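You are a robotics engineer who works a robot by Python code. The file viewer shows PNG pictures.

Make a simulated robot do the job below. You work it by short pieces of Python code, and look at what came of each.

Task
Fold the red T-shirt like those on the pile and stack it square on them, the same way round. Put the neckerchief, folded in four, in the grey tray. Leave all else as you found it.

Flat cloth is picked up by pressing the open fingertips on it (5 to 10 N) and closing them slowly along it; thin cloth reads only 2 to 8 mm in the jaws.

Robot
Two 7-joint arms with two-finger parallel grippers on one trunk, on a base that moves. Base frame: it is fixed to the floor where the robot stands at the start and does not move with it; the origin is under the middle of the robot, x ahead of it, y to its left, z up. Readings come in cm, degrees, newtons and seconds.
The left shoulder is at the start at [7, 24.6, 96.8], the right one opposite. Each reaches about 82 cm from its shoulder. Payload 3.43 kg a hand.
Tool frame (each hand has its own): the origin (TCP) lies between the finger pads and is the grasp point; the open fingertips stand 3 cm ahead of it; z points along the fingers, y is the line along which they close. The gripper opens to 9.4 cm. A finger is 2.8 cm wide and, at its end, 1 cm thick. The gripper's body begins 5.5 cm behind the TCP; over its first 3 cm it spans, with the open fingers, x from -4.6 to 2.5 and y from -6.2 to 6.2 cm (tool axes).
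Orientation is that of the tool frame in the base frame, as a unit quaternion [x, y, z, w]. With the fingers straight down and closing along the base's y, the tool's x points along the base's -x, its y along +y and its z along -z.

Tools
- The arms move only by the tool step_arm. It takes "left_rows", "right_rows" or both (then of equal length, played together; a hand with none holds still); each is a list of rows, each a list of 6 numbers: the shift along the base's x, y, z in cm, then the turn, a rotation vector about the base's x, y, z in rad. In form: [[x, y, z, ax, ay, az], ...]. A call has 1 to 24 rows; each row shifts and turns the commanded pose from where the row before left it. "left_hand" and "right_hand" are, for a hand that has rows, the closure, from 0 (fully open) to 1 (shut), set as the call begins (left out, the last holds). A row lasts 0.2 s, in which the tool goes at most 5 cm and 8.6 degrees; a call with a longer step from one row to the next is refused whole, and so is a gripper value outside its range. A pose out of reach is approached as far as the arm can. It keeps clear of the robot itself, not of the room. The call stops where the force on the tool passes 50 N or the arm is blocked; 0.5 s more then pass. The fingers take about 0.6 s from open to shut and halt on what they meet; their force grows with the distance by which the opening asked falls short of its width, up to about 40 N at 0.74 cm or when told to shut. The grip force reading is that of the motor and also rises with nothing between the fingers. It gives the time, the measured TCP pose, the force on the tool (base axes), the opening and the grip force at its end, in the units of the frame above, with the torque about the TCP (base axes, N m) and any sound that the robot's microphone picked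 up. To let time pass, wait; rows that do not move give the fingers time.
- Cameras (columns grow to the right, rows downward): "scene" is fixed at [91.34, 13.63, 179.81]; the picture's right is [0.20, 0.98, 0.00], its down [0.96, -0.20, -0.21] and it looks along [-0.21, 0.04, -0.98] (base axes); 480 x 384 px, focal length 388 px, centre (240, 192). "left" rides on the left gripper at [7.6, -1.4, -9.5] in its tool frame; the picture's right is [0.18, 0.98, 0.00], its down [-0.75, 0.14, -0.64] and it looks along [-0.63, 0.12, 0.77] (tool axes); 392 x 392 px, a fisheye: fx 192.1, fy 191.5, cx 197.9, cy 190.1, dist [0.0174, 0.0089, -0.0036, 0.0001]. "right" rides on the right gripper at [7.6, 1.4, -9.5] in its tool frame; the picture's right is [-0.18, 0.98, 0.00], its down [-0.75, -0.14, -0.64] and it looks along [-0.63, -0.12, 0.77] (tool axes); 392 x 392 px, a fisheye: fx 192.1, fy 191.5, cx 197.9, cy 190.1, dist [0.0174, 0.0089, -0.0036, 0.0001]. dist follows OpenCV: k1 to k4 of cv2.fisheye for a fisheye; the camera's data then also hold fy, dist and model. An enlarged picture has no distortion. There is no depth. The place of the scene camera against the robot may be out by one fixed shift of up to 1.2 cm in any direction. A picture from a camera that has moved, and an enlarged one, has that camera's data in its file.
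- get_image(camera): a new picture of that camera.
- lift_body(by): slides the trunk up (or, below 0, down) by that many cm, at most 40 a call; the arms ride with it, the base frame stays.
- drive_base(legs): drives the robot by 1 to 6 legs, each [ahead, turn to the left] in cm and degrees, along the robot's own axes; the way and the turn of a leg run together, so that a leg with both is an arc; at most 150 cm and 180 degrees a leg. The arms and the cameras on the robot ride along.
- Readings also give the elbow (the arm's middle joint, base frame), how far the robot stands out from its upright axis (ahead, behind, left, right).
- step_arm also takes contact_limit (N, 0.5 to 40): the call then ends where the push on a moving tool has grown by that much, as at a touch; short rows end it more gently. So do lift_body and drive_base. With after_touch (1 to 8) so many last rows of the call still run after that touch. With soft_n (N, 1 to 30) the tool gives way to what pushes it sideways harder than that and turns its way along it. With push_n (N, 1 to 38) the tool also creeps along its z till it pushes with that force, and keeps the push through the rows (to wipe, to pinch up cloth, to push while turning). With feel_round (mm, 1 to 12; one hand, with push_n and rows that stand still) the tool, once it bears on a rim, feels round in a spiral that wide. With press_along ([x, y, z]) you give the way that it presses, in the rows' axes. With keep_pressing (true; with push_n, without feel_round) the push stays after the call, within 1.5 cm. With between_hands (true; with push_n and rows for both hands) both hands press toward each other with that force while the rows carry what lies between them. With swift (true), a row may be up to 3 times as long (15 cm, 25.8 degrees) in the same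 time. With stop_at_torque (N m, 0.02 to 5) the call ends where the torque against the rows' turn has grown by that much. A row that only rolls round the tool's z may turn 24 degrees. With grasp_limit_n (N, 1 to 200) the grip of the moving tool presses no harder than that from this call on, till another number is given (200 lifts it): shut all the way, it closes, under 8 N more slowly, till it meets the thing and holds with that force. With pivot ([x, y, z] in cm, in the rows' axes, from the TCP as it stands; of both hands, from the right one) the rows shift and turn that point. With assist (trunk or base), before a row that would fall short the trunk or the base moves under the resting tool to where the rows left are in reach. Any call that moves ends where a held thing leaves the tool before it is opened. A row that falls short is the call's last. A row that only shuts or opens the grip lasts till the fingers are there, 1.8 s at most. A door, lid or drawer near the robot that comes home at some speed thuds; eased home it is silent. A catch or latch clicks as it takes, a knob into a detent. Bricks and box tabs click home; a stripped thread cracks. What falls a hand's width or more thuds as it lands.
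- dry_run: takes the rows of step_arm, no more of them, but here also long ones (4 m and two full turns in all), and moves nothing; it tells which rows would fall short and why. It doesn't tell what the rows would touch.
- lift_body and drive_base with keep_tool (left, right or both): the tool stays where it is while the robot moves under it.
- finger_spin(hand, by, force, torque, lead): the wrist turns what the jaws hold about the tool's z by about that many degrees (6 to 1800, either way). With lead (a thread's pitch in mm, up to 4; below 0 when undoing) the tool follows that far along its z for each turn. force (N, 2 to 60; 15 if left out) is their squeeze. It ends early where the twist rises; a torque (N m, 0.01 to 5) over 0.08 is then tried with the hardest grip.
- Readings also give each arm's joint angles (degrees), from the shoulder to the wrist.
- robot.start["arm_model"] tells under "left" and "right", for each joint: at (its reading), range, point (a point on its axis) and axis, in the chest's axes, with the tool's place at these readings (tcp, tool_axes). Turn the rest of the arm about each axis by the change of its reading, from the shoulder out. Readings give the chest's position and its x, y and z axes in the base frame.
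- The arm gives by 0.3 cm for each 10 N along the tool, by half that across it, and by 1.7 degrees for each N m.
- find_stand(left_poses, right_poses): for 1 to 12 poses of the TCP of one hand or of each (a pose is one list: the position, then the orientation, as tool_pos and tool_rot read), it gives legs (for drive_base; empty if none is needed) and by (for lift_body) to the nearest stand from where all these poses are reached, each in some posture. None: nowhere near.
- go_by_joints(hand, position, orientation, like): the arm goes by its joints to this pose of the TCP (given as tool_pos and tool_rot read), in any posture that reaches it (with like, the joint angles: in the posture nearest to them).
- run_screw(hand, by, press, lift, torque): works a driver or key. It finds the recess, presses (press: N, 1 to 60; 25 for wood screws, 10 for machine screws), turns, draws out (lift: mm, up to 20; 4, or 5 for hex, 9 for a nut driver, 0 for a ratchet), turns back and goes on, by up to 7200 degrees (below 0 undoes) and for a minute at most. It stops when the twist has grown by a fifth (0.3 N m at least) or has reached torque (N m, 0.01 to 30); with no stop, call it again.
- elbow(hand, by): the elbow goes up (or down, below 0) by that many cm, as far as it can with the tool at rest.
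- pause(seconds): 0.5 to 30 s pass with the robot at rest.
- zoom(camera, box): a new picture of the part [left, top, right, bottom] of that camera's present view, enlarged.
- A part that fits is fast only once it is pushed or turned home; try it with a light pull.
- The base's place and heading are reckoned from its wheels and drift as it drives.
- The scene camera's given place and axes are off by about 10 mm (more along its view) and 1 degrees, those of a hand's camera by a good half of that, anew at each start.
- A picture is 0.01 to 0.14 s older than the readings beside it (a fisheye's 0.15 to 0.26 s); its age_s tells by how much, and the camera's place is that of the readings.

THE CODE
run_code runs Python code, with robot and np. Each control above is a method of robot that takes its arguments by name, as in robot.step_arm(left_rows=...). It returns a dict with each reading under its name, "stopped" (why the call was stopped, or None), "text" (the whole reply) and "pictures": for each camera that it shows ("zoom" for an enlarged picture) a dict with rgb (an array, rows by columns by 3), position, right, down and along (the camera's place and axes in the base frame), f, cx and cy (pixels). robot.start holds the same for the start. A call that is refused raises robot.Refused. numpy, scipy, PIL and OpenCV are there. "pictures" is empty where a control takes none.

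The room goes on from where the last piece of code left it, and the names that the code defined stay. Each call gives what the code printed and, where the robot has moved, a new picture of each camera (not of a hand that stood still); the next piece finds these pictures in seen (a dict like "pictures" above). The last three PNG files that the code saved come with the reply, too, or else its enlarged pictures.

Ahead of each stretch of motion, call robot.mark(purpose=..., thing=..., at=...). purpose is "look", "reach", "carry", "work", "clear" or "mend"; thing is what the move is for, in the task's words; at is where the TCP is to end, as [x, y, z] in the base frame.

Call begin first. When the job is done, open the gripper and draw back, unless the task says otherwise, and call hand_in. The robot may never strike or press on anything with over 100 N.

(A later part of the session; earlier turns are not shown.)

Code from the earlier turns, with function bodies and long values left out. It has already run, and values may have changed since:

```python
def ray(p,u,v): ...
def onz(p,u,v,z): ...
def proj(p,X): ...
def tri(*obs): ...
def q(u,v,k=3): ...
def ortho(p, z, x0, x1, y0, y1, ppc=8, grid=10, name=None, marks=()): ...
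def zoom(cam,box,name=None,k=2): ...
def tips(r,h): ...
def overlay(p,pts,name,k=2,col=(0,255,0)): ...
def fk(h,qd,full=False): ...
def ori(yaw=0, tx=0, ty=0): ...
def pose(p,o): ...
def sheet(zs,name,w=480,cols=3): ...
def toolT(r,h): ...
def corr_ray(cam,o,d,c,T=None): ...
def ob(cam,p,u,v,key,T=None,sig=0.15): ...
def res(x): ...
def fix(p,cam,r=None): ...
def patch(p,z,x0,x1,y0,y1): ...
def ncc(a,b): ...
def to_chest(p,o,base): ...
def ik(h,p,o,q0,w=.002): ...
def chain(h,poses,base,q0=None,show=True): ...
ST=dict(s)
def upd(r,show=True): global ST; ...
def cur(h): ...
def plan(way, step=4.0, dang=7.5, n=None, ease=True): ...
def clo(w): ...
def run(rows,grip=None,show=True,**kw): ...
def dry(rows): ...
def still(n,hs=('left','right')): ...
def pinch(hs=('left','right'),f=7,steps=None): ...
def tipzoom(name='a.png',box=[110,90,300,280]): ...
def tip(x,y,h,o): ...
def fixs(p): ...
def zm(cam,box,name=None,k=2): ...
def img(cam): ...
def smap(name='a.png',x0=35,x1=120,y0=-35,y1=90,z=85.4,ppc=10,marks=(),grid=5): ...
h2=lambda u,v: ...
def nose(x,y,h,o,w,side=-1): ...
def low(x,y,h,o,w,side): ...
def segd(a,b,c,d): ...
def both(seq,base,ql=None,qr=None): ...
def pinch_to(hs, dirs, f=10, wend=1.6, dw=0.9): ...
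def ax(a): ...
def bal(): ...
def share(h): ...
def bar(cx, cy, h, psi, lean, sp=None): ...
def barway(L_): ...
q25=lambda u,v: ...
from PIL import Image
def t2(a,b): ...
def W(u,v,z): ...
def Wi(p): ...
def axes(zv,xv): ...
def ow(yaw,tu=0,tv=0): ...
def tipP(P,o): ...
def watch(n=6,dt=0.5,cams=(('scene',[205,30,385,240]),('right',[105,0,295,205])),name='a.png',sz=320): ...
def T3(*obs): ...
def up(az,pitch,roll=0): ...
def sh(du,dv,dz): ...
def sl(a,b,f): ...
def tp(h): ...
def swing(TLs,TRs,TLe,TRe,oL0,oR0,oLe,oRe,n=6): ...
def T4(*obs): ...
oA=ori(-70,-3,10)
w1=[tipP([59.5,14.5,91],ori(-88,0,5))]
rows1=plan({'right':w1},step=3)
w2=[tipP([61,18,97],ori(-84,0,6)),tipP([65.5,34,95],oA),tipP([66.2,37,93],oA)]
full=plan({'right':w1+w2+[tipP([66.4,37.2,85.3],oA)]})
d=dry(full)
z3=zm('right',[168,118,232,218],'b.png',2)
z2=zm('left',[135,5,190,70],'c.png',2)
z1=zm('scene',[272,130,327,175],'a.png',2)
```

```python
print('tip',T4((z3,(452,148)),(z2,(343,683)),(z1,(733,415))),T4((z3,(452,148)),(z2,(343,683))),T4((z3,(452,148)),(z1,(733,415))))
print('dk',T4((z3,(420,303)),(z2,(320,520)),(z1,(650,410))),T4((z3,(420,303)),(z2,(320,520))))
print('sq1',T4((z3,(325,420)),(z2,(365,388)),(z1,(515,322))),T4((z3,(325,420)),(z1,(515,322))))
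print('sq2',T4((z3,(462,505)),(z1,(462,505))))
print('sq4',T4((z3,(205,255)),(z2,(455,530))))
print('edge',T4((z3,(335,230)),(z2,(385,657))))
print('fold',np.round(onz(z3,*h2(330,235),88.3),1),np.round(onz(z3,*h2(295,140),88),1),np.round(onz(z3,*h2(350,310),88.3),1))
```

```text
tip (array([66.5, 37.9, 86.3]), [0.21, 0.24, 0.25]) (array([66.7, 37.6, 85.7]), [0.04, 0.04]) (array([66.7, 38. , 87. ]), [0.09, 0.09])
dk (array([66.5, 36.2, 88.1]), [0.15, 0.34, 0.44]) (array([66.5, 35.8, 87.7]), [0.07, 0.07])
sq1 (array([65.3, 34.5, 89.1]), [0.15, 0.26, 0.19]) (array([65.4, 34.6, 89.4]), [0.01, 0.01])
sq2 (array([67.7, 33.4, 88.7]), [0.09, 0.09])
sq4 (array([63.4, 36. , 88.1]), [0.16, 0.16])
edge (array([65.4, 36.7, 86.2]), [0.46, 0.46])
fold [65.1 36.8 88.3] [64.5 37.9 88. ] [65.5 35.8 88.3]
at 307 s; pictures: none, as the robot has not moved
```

```python
oA=ori(-100,1,6)
w=[tipP([66.95,38.3,90],oA),tipP([66.95,38.2,86.6],oA),tipP([66.85,37.4,85.6],oA)]
rows=plan({'right':w},step=2.0); d=dry(rows)
if 'every row' in d['text']:
    robot.mark(purpose='reach',thing='neckerchief',at=list(np.round(w[-1][0],1)))
    r=run(rows,grip={'right':2.8})
    z3=zm('right',[150,100,260,218],'b.png',2)
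    z2=zm('left',[125,0,205,80],'c.png',2)
```

```text
8 rows: every row is in reach
t 309.6 stopped None base [33.24, -1.39, 26.0] chest [33.36, -1.34, 118.88]
  left [52.76, 52.45, 98.01] z [ 0.25 -0.5  -0.83] y [-0.97 -0.06 -0.25] F [-0.6, -0.1, -0.1] w 0.16 gf 39.7 q [117.1, 94.1, 56.1, 104.4, -31.3, -94.2, 97.5] el [16.8, 50.4, 117.6]
  right [66.8, 37.14, 88.55] z [ 0.02  0.1  -0.99] y [ 0.99 -0.17  0.  ] F [0.6, -0.1, 0.6] w 2.81 gf 0.1 q [78.7, -19.1, 82.4, 51.6, 55.9, 88.8, -7.7] el [68.2, 2.1, 113.3]
at 310 s; pictures: scene, right, b.png, c.png
```

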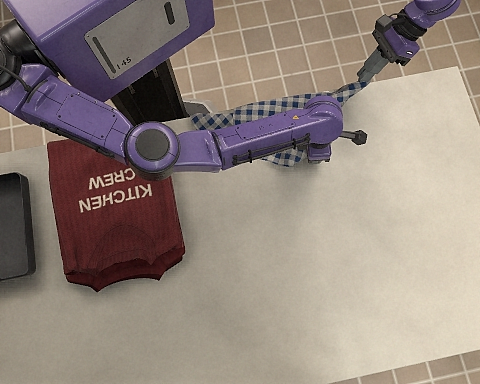

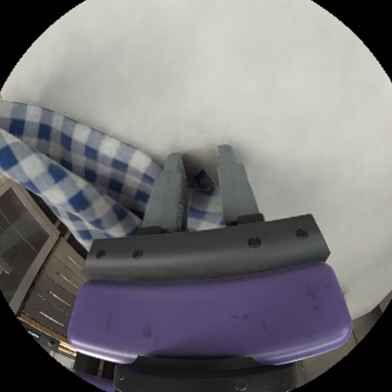

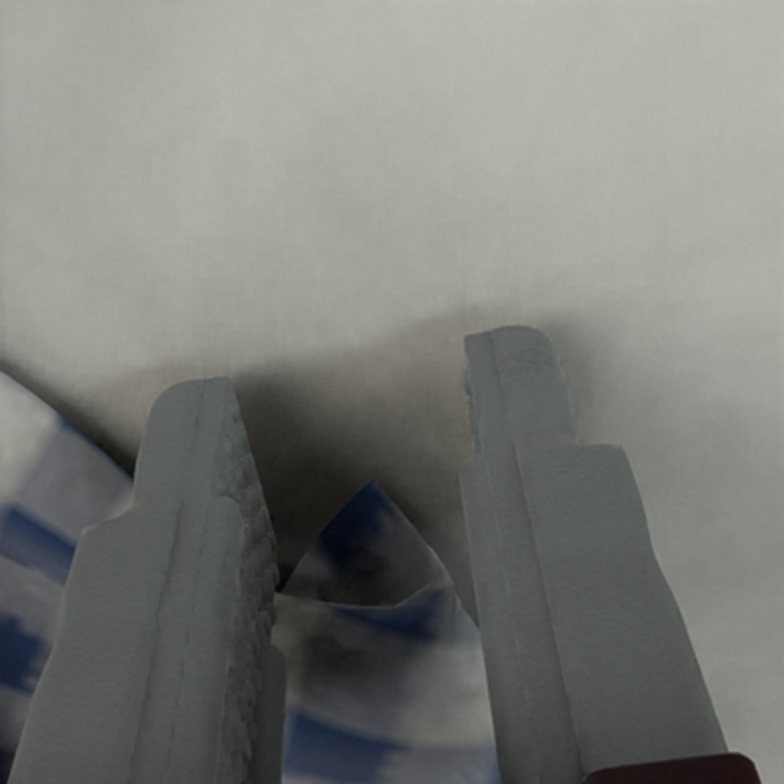

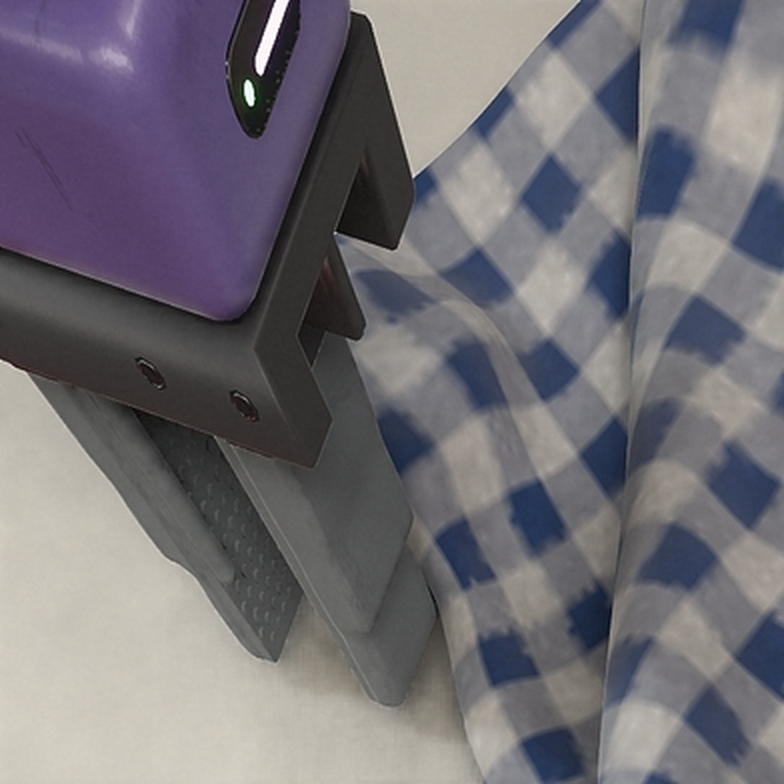

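```python
p,o=cur('right')
for z in (85.4,86,86.6): 
    for uv in [(373,480),(278,592),(455,590),(370,605)]:
        X=onz(z3,*h2(*uv),z); print(z,uv,np.round(o.inv().apply(X-p),2))
for z in (87.5,88.5): print(z,np.round(o.inv().apply(onz(z3,*h2(370,605),z)-p),2))
print([np.round(2*np.array(proj(z3,p+o.apply(v)))) for v in ([1.4,1.4,3],[1.4,-1.4,3],[-1.4,1.4,3],[-1.4,-1.4,3])])
```

```text
85.4 (373, 480) [-0.66 -0.04  3.1 ]
85.4 (278, 592) [-2.17 -1.66  2.93]
85.4 (455, 590) [-2.55  0.8   2.9 ]
85.4 (370, 605) [-2.6  -0.42  2.89]
86 (373, 480) [-0.28  0.01  2.53]
86 (278, 592) [-1.73 -1.54  2.38]
86 (455, 590) [-2.1   0.82  2.34]
86 (370, 605) [-2.15 -0.35  2.33]
86.6 (373, 480) [0.09 0.06 1.97]
86.6 (278, 592) [-1.29 -1.42  1.82]
86.6 (455, 590) [-1.65  0.83  1.79]
86.6 (370, 605) [-1.69 -0.28  1.78]
87.5 [-1.01 -0.18  0.95]
88.5 [-0.24 -0.07  0.02]
[array([463., 324.]), array([235., 362.]), array([488., 513.]), array([284., 543.])]
at 310 s; pictures: none, as the robot has not moved
```

```python
robot.mark(purpose='reach',thing='neckerchief',at=list(np.round(cur('right')[0],1)))
rows={'right':np.array([[-0.05,-0.25,-0.1,0,0,0],[-0.04,-0.2,0,0,0,0],[0]*6,[0]*6,[0]*6])}
r=run(rows,grip={'right':0})
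if ST['right_grip_width']>0.1:
    w=[tipP([68,34,93],ori(-85,1,8))]
    robot.mark(purpose='work',thing='neckerchief',at=list(np.round(w[-1][0],1)))
    r=run(plan({'right':w},step=3))
z3=zm('right',[100,30,270,230],'b.png',2)
z2=zm('left',[105,0,245,130],'c.png',2)
```

```text
t 310.7 stopped None base [33.24, -1.39, 26.0] chest [33.33, -1.3, 118.88]
  left [52.75, 52.48, 98.0] z [ 0.25 -0.5  -0.83] y [-0.97 -0.06 -0.25] F [-0.4, -0.6, -0.2] w 0.16 gf 40.1 q [117.1, 94.1, 56.1, 104.4, -31.3, -94.2, 97.5] el [16.8, 50.4, 117.6]
  right [66.7, 36.71, 88.38] z [ 0.02  0.1  -0.99] y [ 0.99 -0.17  0.  ] F [0.4, -0.7, 0.2] w 0.0 gf 30.3 q [78.7, -17.9, 82.2, 53.7, 55.7, 88.7, -6.6] el [68.7, 1.7, 113.3]
at 311 s; pictures: scene, right, b.png, c.png
```

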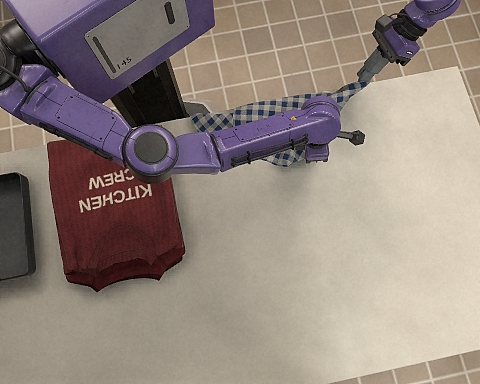

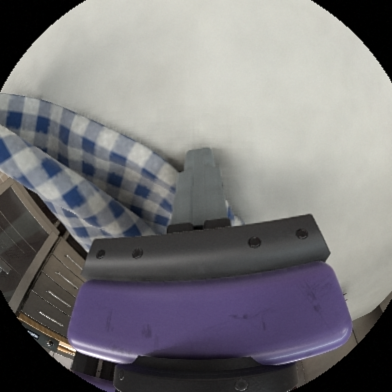

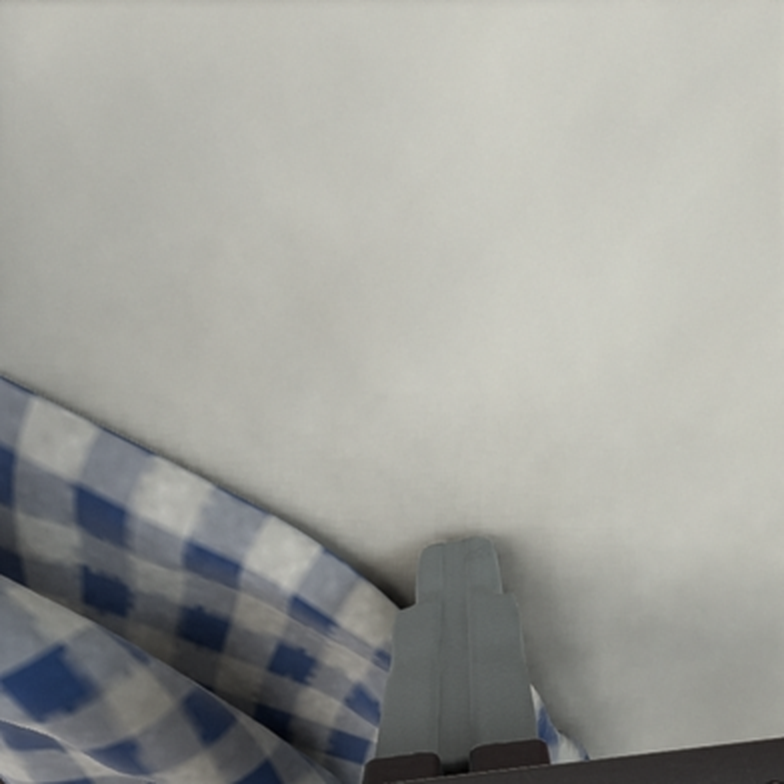

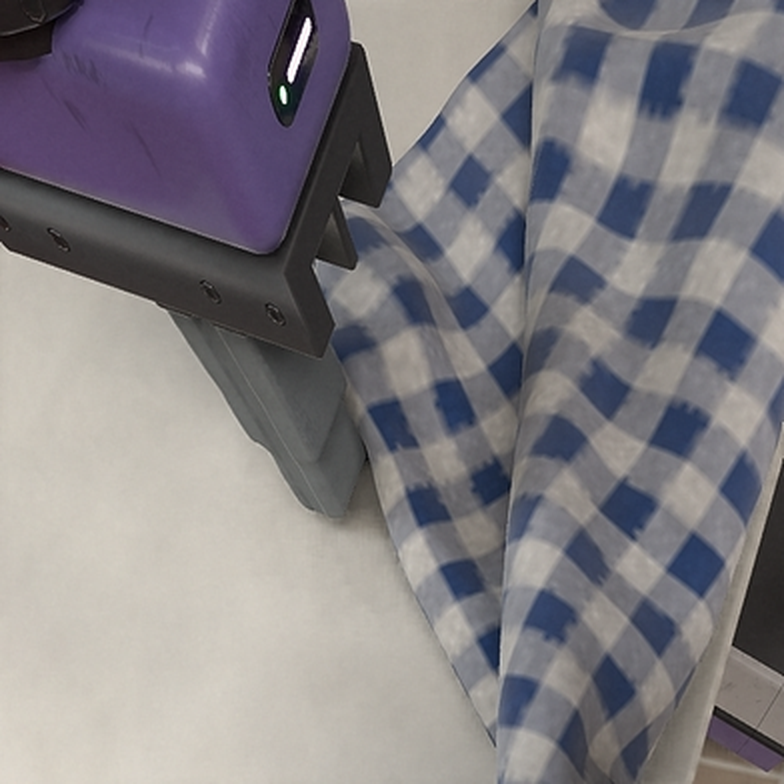

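```python
oB=ori(-62,-2,4)
w=[tipP([67.3,37.6,88.5],ori(-92,0,5)),tipP([66.3,35,92],oB)]
robot.mark(purpose='mend',thing='neckerchief',at=list(np.round(w[-1][0],1)))
r=run(plan({'right':w},step=2.5),grip={'right':5.0})
z3=zm('right',[130,100,260,228],'b.png',2)
z2=zm('left',[125,0,215,90],'c.png',2)
z1=zm('scene',[255,110,345,185],'a.png',2)
```

```text
t 312.5 stopped None base [33.24, -1.39, 26.0] chest [33.33, -1.29, 118.88]
  left [52.75, 52.49, 97.99] z [ 0.25 -0.5  -0.83] y [-0.97 -0.06 -0.25] F [-0.7, -0.5, -0.2] w 0.16 gf 40.1 q [117.1, 94.1, 56.1, 104.4, -31.3, -94.2, 97.6] el [16.8, 50.4, 117.6]
  right [66.41, 34.82, 95.04] z [-0.03  0.07 -1.  ] y [0.88 0.47 0.  ] F [0.8, -0.2, 0.1] w 4.99 gf 0.0 q [88.4, -13.1, 83.0, 62.4, 64.3, 94.9, -45.2] el [71.0, 0.4, 117.7]
at 312 s; pictures: scene, right, b.png, c.png, a.png
```

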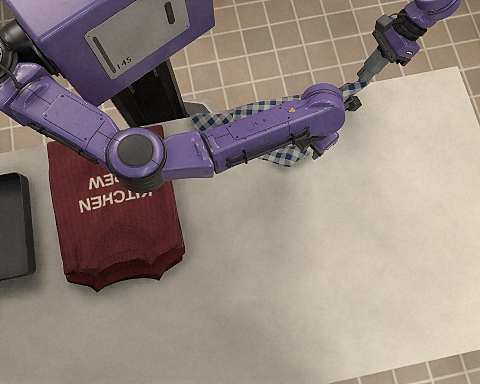

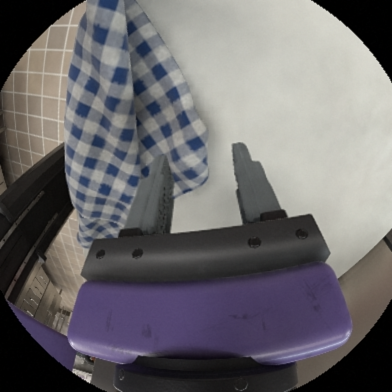

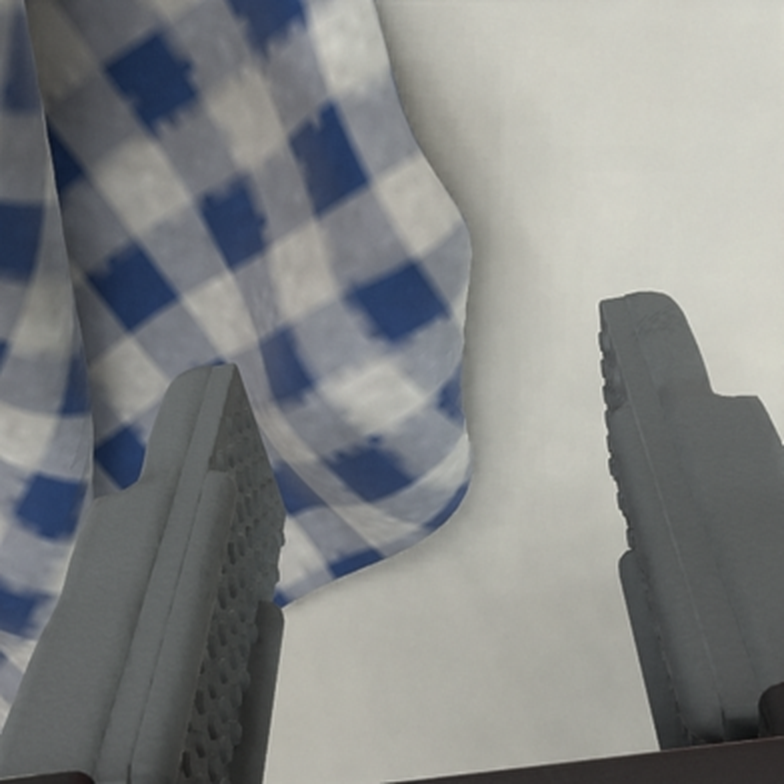

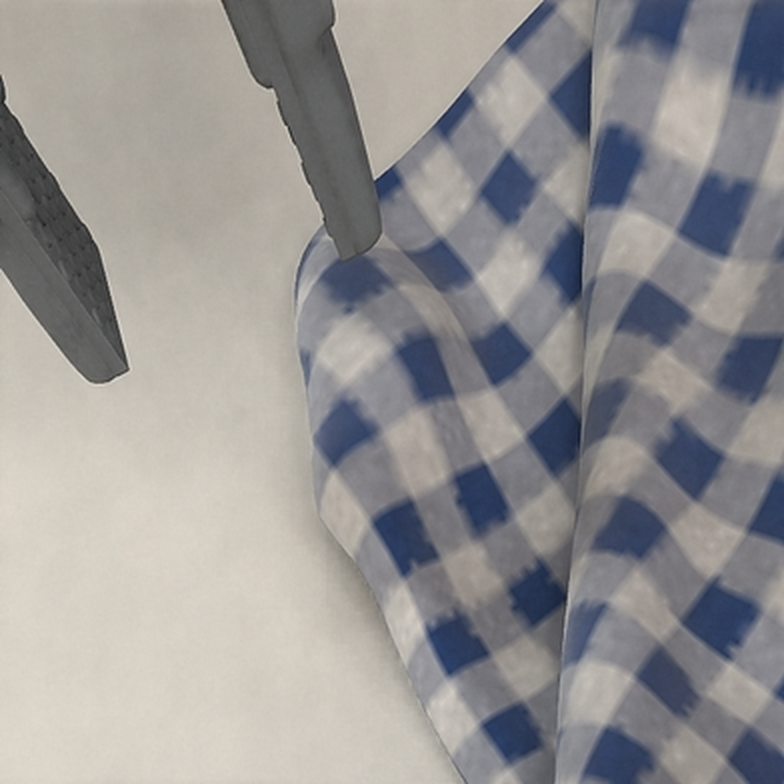

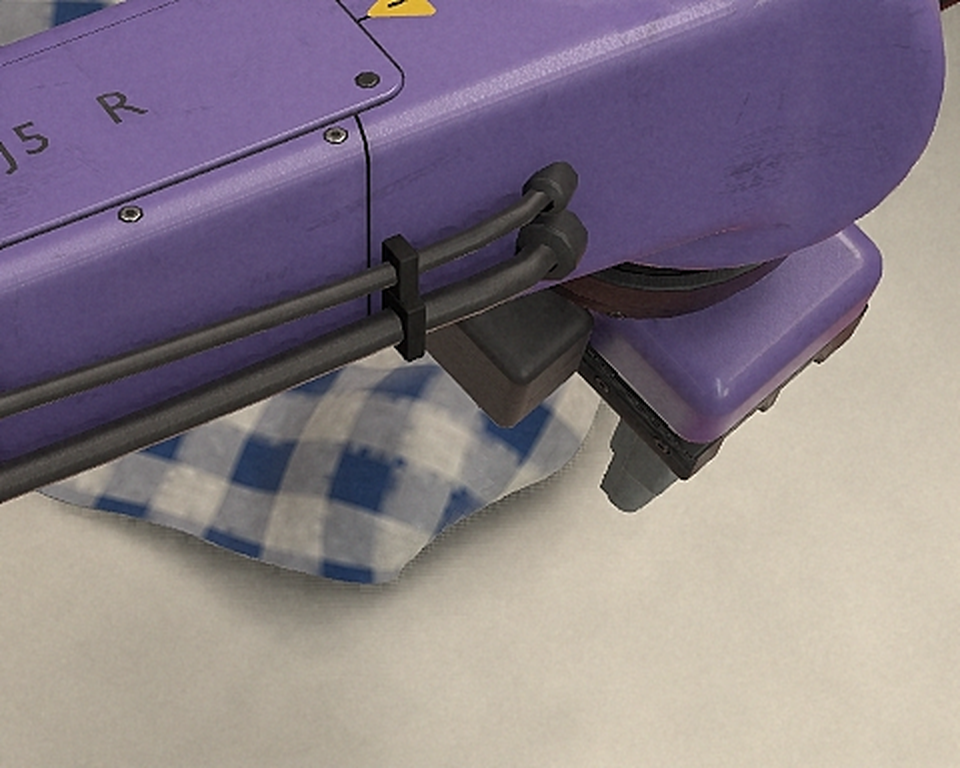

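```python
print('sq1',T4((z3,(400,303)),(z2,(345,428))))
print('sq3',T4((z3,(365,472)),(z2,(352,280))),T4((z3,(365,472)),(z1,(372,482))))
print('sq9',T4((z3,(288,365)),(z2,(425,365))))
print('sq4',T4((z3,(330,158)),(z2,(403,535))))
print('sq10',T4((z3,(235,222)),(z2,(480,497))))
print('sq8',T4((z3,(133,285)),(z2,(555,432))))
print('bend',T4((z3,(470,240)),(z2,(320,515))))
print('aD',T4((z3,(468,490)),(z1,(395,578))))
```

```text
sq1 (array([65.7, 34.7, 87.7]), [0.11, 0.11])
sq3 (array([66.1, 31.2, 87.7]), [0.02, 0.02]) (array([66.3, 31.5, 88. ]), [0.19, 0.19])
sq9 (array([64.1, 32.5, 87.1]), [0.13, 0.13])
sq4 (array([63.9, 36.6, 87.1]), [0.06, 0.06])
sq10 (array([62.5, 34.5, 85.8]), [0.07, 0.07])
sq8 (array([60.7, 32.5, 85.5]), [0.11, 0.11])
bend (array([66.8, 35.9, 86.4]), [0.04, 0.04])
aD (array([68.5, 31.5, 87.5]), [0.29, 0.29])
at 312 s; pictures: none, as the robot has not moved
```

```python
oB=ori(-68,0,1)
w=[tipP([65.5,33.3,89],oB),tipP([65.5,33.3,86.2],oB)]
rows=plan({'right':w},step=2.0); rows['right']=np.vstack([rows['right'],[[0,0,-0.45,0,0,0]]*2]); d=dry(rows)
if 'every row' in d['text']:
    robot.mark(purpose='reach',thing='neckerchief',at=[65.5,33.3,88.1])
    r=run(rows,grip={'right':5.6},show=False)
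    r=run(still(4,('right',)),push_n=7)
    z3=zm('right',[130,100,260,228],'a.png',2)
    r=run(still(3,('right',)),grip={'right':0},push_n=7)
    z3=zm('right',[130,100,260,228],'b.png',2)
    z2=zm('left',[125,0,215,90],'c.png',2)
```

```text
6 rows: every row is in reach
t 315.2 stopped None base [33.24, -1.39, 26.0] chest [33.3, -1.35, 118.89]
  left [52.72, 52.44, 98.01] z [ 0.25 -0.5  -0.83] y [-0.97 -0.06 -0.25] F [-0.8, -0.8, 0.0] w 0.16 gf 40.1 q [117.1, 94.0, 56.1, 104.4, -31.4, -94.2, 97.5] el [16.8, 50.4, 117.6]
  right [65.51, 33.24, 88.04] z [-0.01  0.02 -1.  ] y [0.93 0.37 0.  ] F [1.7, -1.0, 8.4] w 5.58 gf 0.1 q [81.8, -13.9, 78.1, 62.3, 60.5, 91.0, -35.1] el [70.4, 0.4, 114.4]
t 316.7 stopped None base [33.24, -1.39, 26.0] chest [33.26, -1.37, 118.88]
  left [52.68, 52.43, 98.04] z [ 0.24 -0.5  -0.83] y [-0.97 -0.06 -0.25] F [-0.6, -0.5, -0.1] w 0.16 gf 39.6 q [117.1, 94.1, 56.1, 104.4, -31.3, -94.2, 97.5] el [16.8, 50.4, 117.6]
  right [65.5, 33.25, 88.03] z [-0.    0.02 -1.  ] y [0.93 0.37 0.  ] F [-0.4, -0.6, 6.9] w 0.23 gf 34.0 q [81.8, -14.1, 78.0, 61.9, 60.7, 91.2, -35.3] el [70.4, 0.5, 114.4]
at 317 s; pictures: scene, right, a.png, b.png, c.png
```

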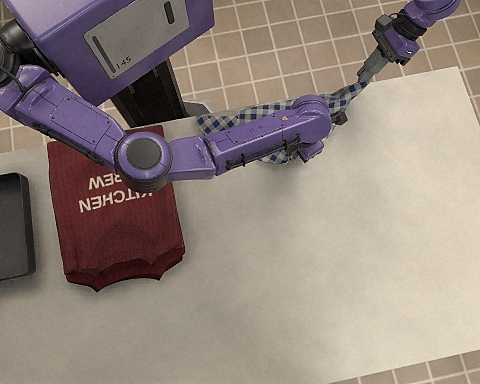

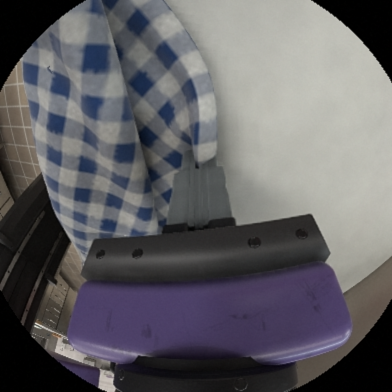

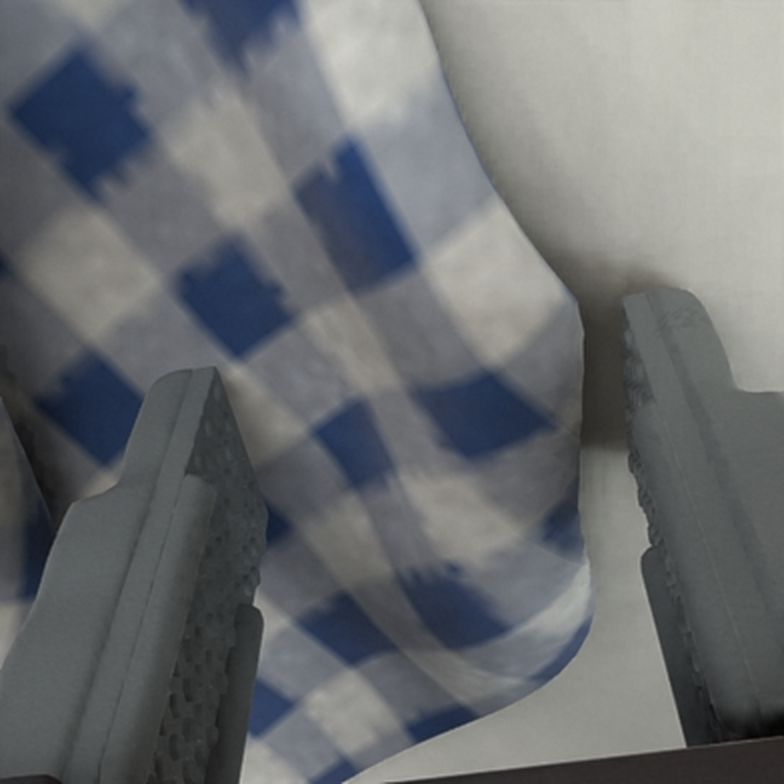

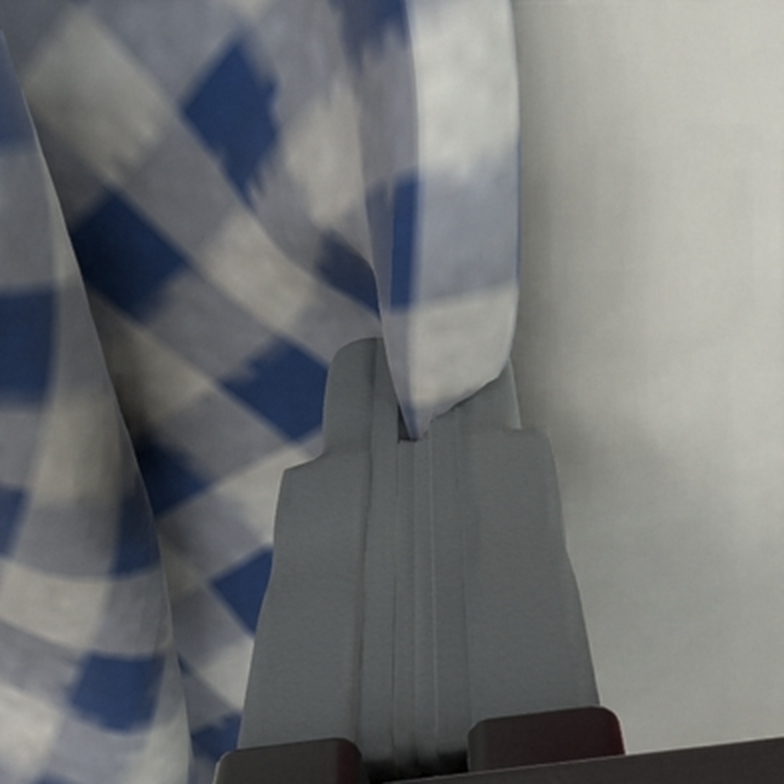

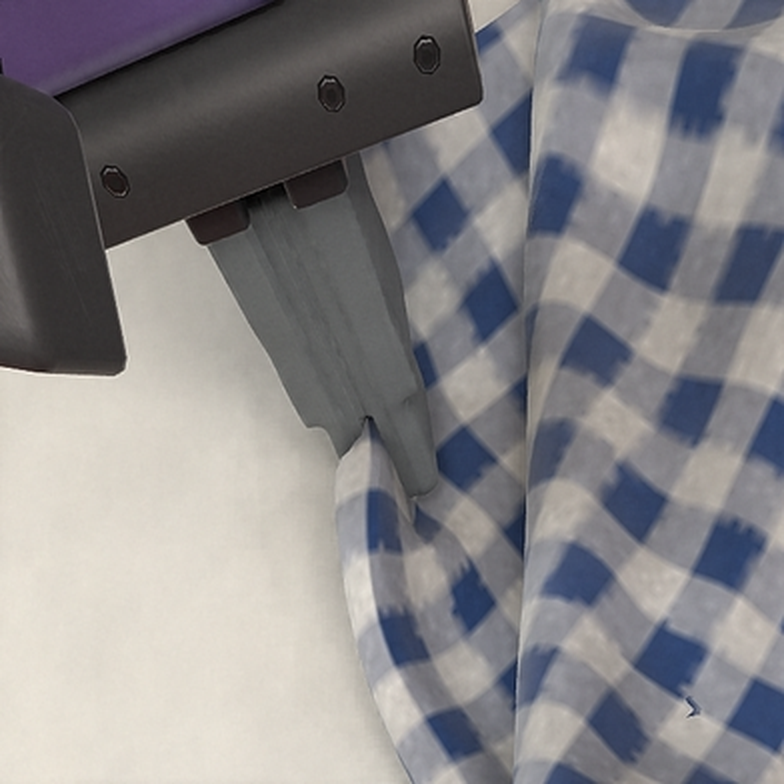

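```python
TLs,TRs=tp('left'),tp('right')
TLe,TRe=np.array([90.5,44,124.5]),np.array([94.5,14.4,124.5])
wl,wr=[],[]
d0=TLs-TRs; d1=TLe-TRe
for f in np.linspace(0,1,7)[1:]:
    fz=min(1,f*1.35); 
    L=TLs+(TLe-TLs)*np.array([f,f,f]); 
    g=min(1,f*1.25); d=d0+(d1-d0)*np.array([g,g,min(1,f*2.5)])
    R_=L-d
    wl.append(tipP(L,ori(90-195*f,15+22*f,-30+22*min(1,1.5*f))))
    wr.append(tipP(R_,ori(-68-15*g,25*f,1+6*f)))
    print(np.round(L,1),np.round(R_,1),round(np.linalg.norm(d),1))
lift={'left':wl,'right':wr}
lay=[(86,121.5,30),(70,105,20),(56,91,10),(52.5,87.5,8)]
ll=[tipP([x,44,z],ori(-105,a,-8)) for x,z,a in lay]; lr=[tipP([x+4,14.4,z],ori(-83,a*0.7,6)) for x,z,a in lay]
rows=plan(lift,dang=8.3); print(len(rows['left'])); d=dry(rows)
full=plan({'left':wl+ll,'right':wr+lr},dang=8.3); d=dry(full)
```

```text
[ 59.6  49.8 100.4] [70.  29.7 94.2] 23.5
[ 65.8  48.6 105.2] [ 74.5  26.  103.4] 24.3
[ 72.   47.5 110. ] [ 79.   22.4 110. ] 26.1
[ 78.1  46.3 114.8] [ 83.5  18.7 114.8] 28.1
[ 84.3  45.2 119.7] [ 88.3  15.6 119.7] 29.9
[ 90.5  44.  124.5] [ 94.5  14.4 124.5] 29.9
28
28 rows: every row is in reach
43 rows: every row is in reach
at 317 s; pictures: scene
```

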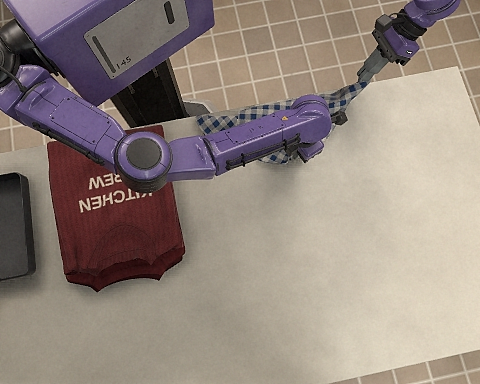

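```python
robot.mark(purpose='work',thing='neckerchief',at=list(np.round(wr[-1][0],1)))
r=run(rows)
upd(robot.pause(seconds=1.0),False)
z1=zm('scene',[170,170,470,384],'a.png',2)
pr=img('right'); Image.fromarray(pr['rgb']).resize((784,784),Image.LANCZOS).save('r.png')
pl=img('left'); Image.fromarray(pl['rgb']).resize((784,784),Image.LANCZOS).save('l.png')
```

```text
t 324.3 stopped None base [33.24, -1.39, 26.0] chest [33.35, -1.31, 118.81]
  left [88.8, 44.46, 126.85] z [ 0.6  -0.13 -0.79] y [ 0.76 -0.21  0.61] F [1.3, 1.3, -1.1] w 0.16 gf 40.0 q [112.0, 27.1, 92.5, 52.2, -48.1, -89.1, -77.2] el [46.5, 44.4, 129.1]
  right [93.28, 13.98, 126.9] z [ 0.42  0.12 -0.9 ] y [0.9  0.09 0.44] F [0.4, -0.2, 0.0] w 0.2 gf 33.9 q [125.1, 25.3, 80.9, 74.3, 60.6, 110.5, -59.3] el [75.2, -18.9, 134.2]
at 326 s; pictures: scene, right, left, a.png, r.png, l.png
```

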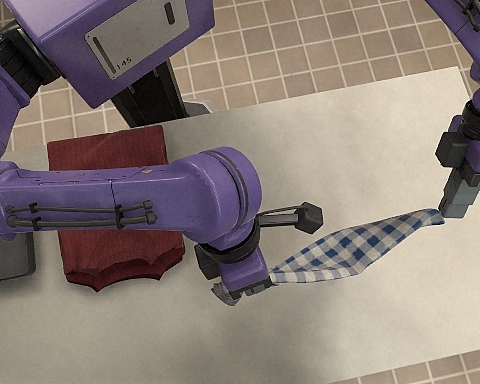

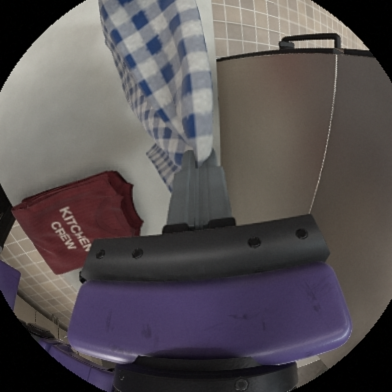

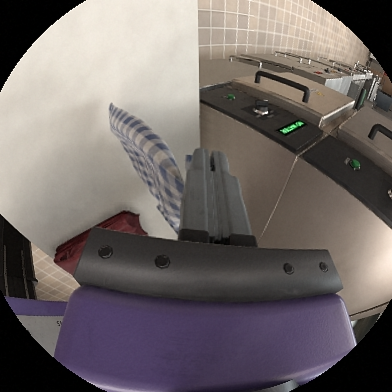

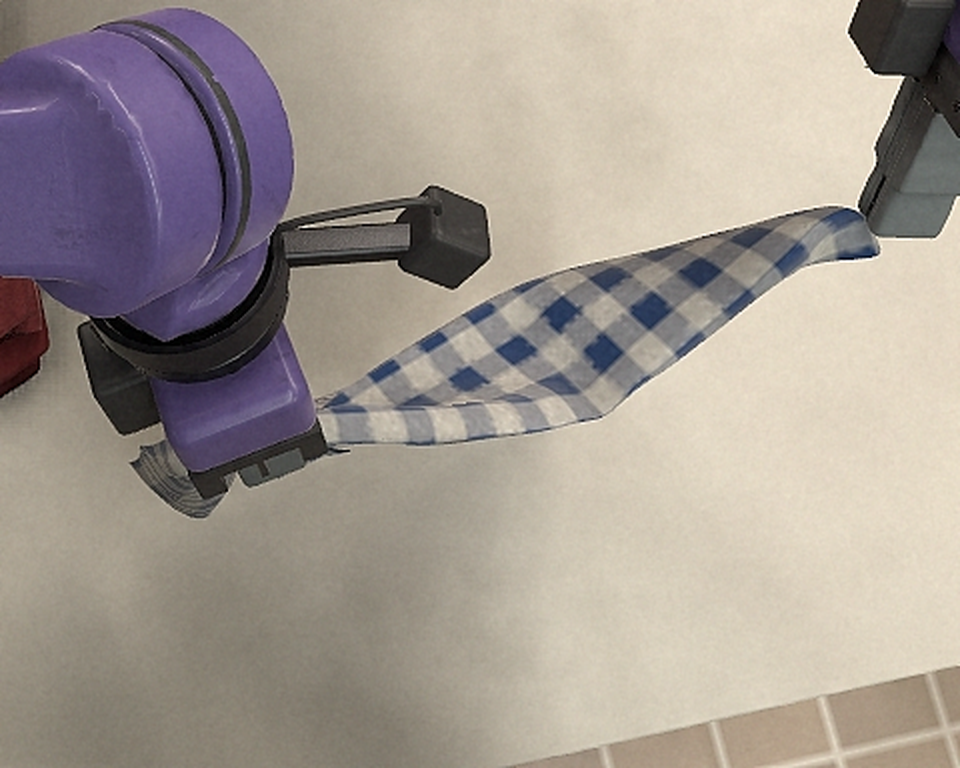

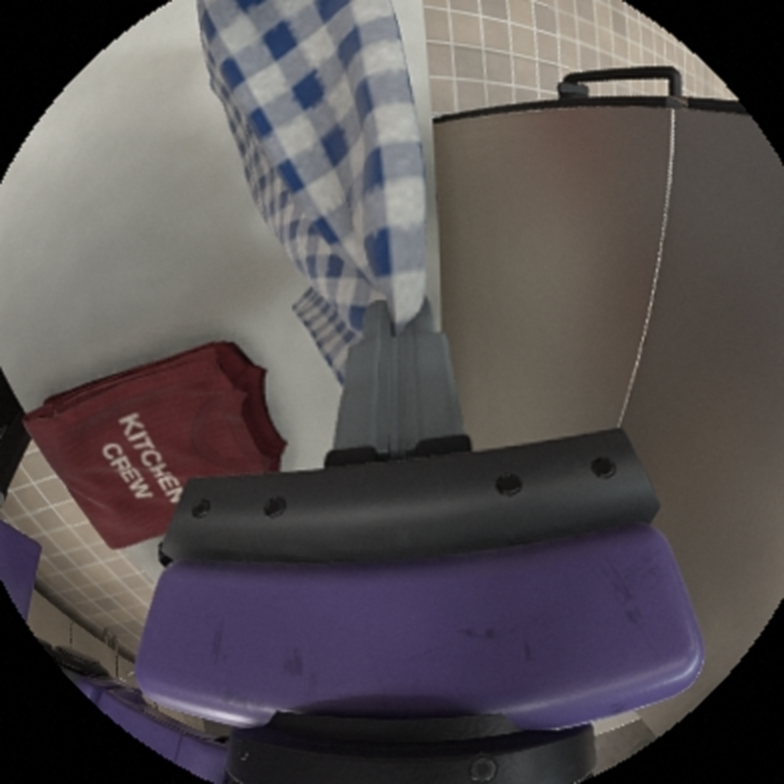

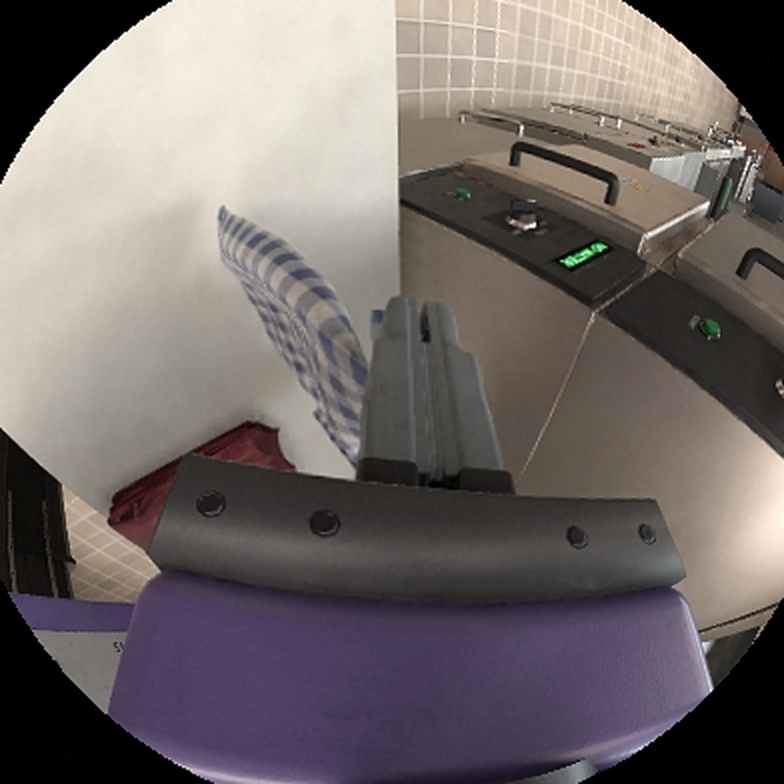

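```python
z1=zm('scene',[255,175,465,310],'a.png',2)
z3=zm('right',[85,0,245,200],'b.png',2)
z2=zm('left',[95,85,215,240],'c.png',2)
```

```text
at 326 s; pictures: a.png, b.png, c.png
```

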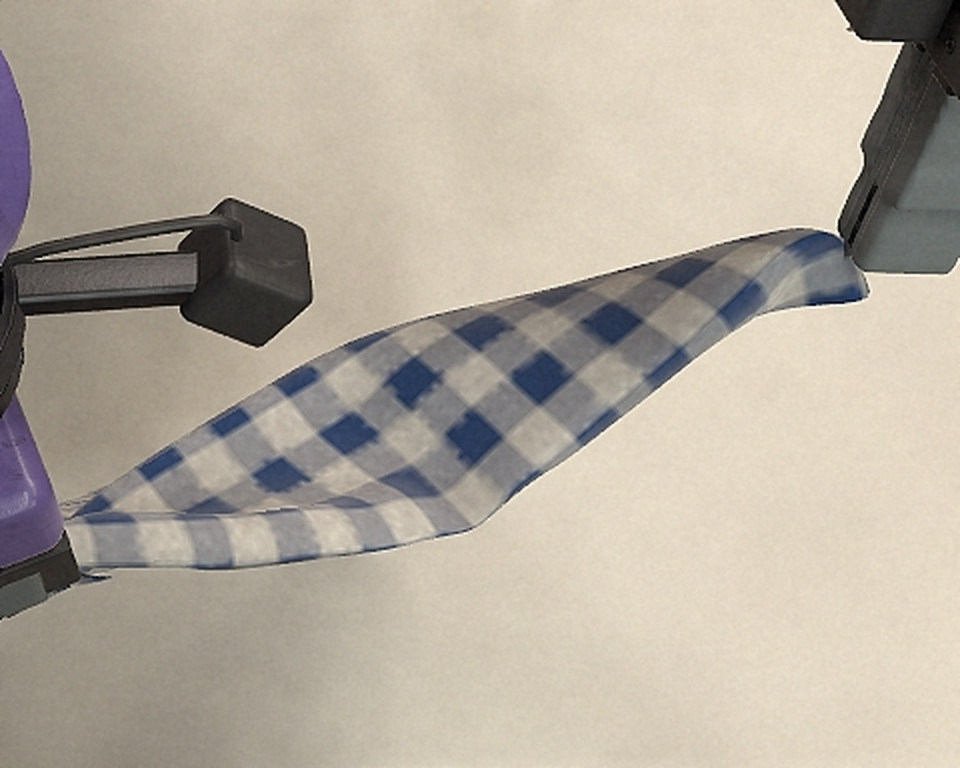

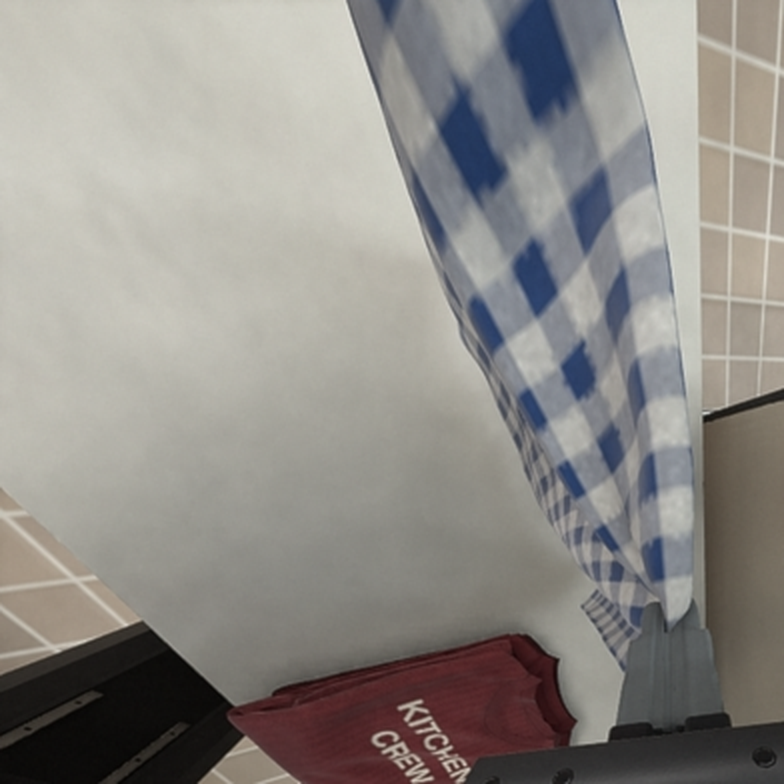

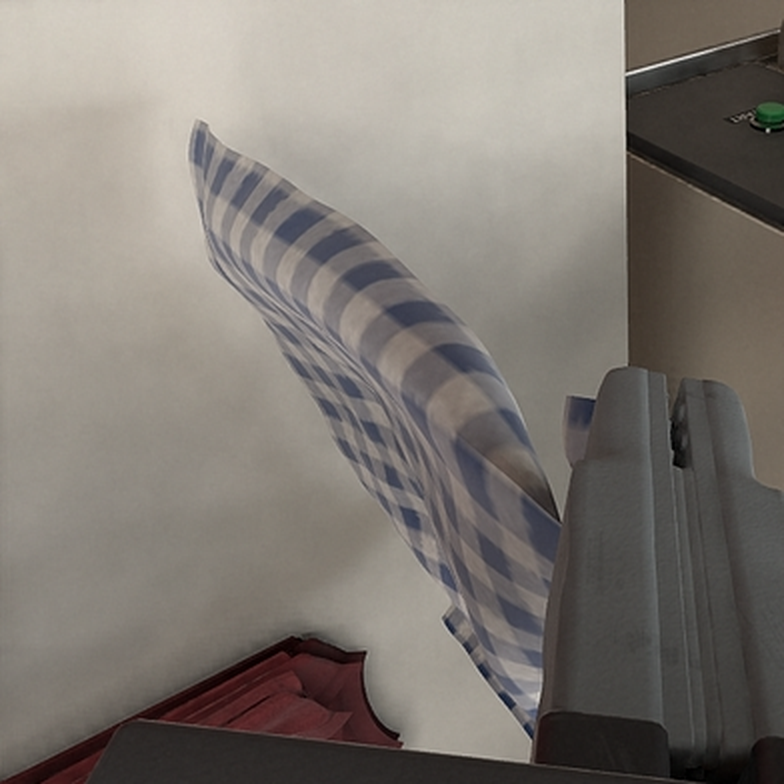

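```python
lay=[(87.5,123,32),(83.5,120.5,28),(69,105,20),(56,91.5,10),(52.5,87.8,8)]
ll=[tipP([x,45.8,z],ori(-105,a,-8)) for x,z,a in lay]; lr=[tipP([x+3.5,13.6,z],ori(-83,a*0.7,6)) for x,z,a in lay]
rows=plan({'left':ll,'right':lr},step=3.2); d=dry(rows)
if 'every row' in d['text']:
    robot.mark(purpose='work',thing='neckerchief',at=list(np.round(lr[-1][0],1)))
    r=run(rows)
    smap('a.png',45,100,-5,60,85.2,14)
```

```text
19 rows: every row is in reach
t 330.4 stopped None base [33.24, -1.39, 26.0] chest [33.35, -1.32, 118.81]
  left [52.1, 46.08, 90.72] z [ 0.14 -0.14 -0.98] y [ 0.95 -0.25  0.17] F [0.7, 0.1, -0.6] w 0.16 gf 40.1 q [94.4, 93.1, 68.3, 126.3, -70.7, -79.3, -76.8] el [16.9, 50.4, 117.8]
  right [55.78, 13.29, 90.79] z [ 0.1   0.1  -0.99] y [0.99 0.12 0.11] F [1.0, -0.4, 0.3] w 0.2 gf 33.5 q [86.2, 13.5, 75.0, 127.7, 39.6, 96.8, 17.2] el [78.0, -11.1, 116.2]
at 330 s; pictures: scene, right, left, a.png
```

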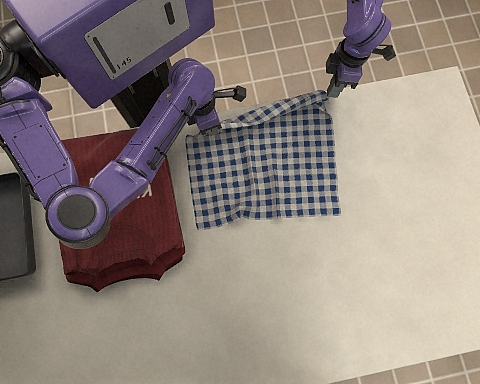

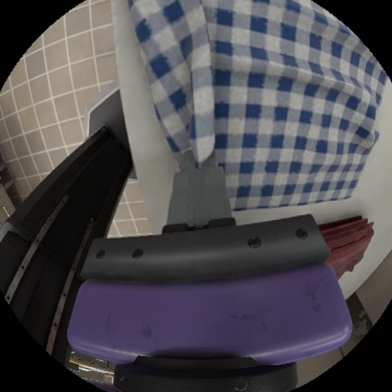

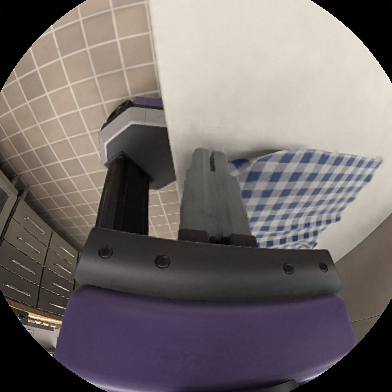

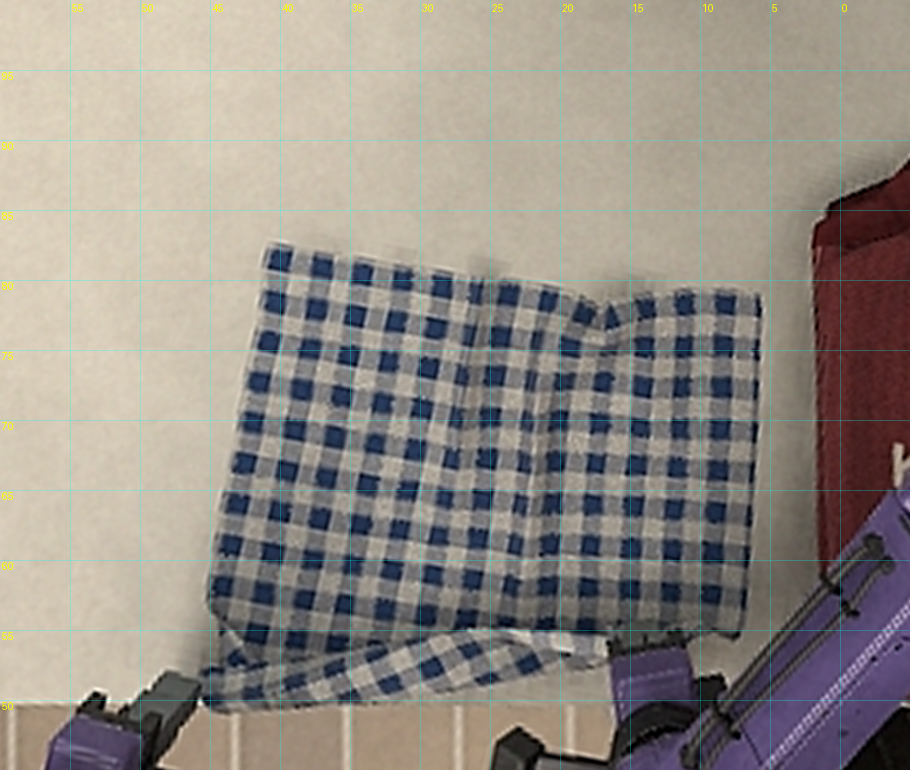

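```python
z1=zm('scene',[175,70,355,170],'a.png',2)
z3=zm('right',[110,0,290,230],'b.png',2)
z2=zm('left',[170,115,330,260],'c.png',2)
```

```text
at 330 s; pictures: a.png, b.png, c.png
```

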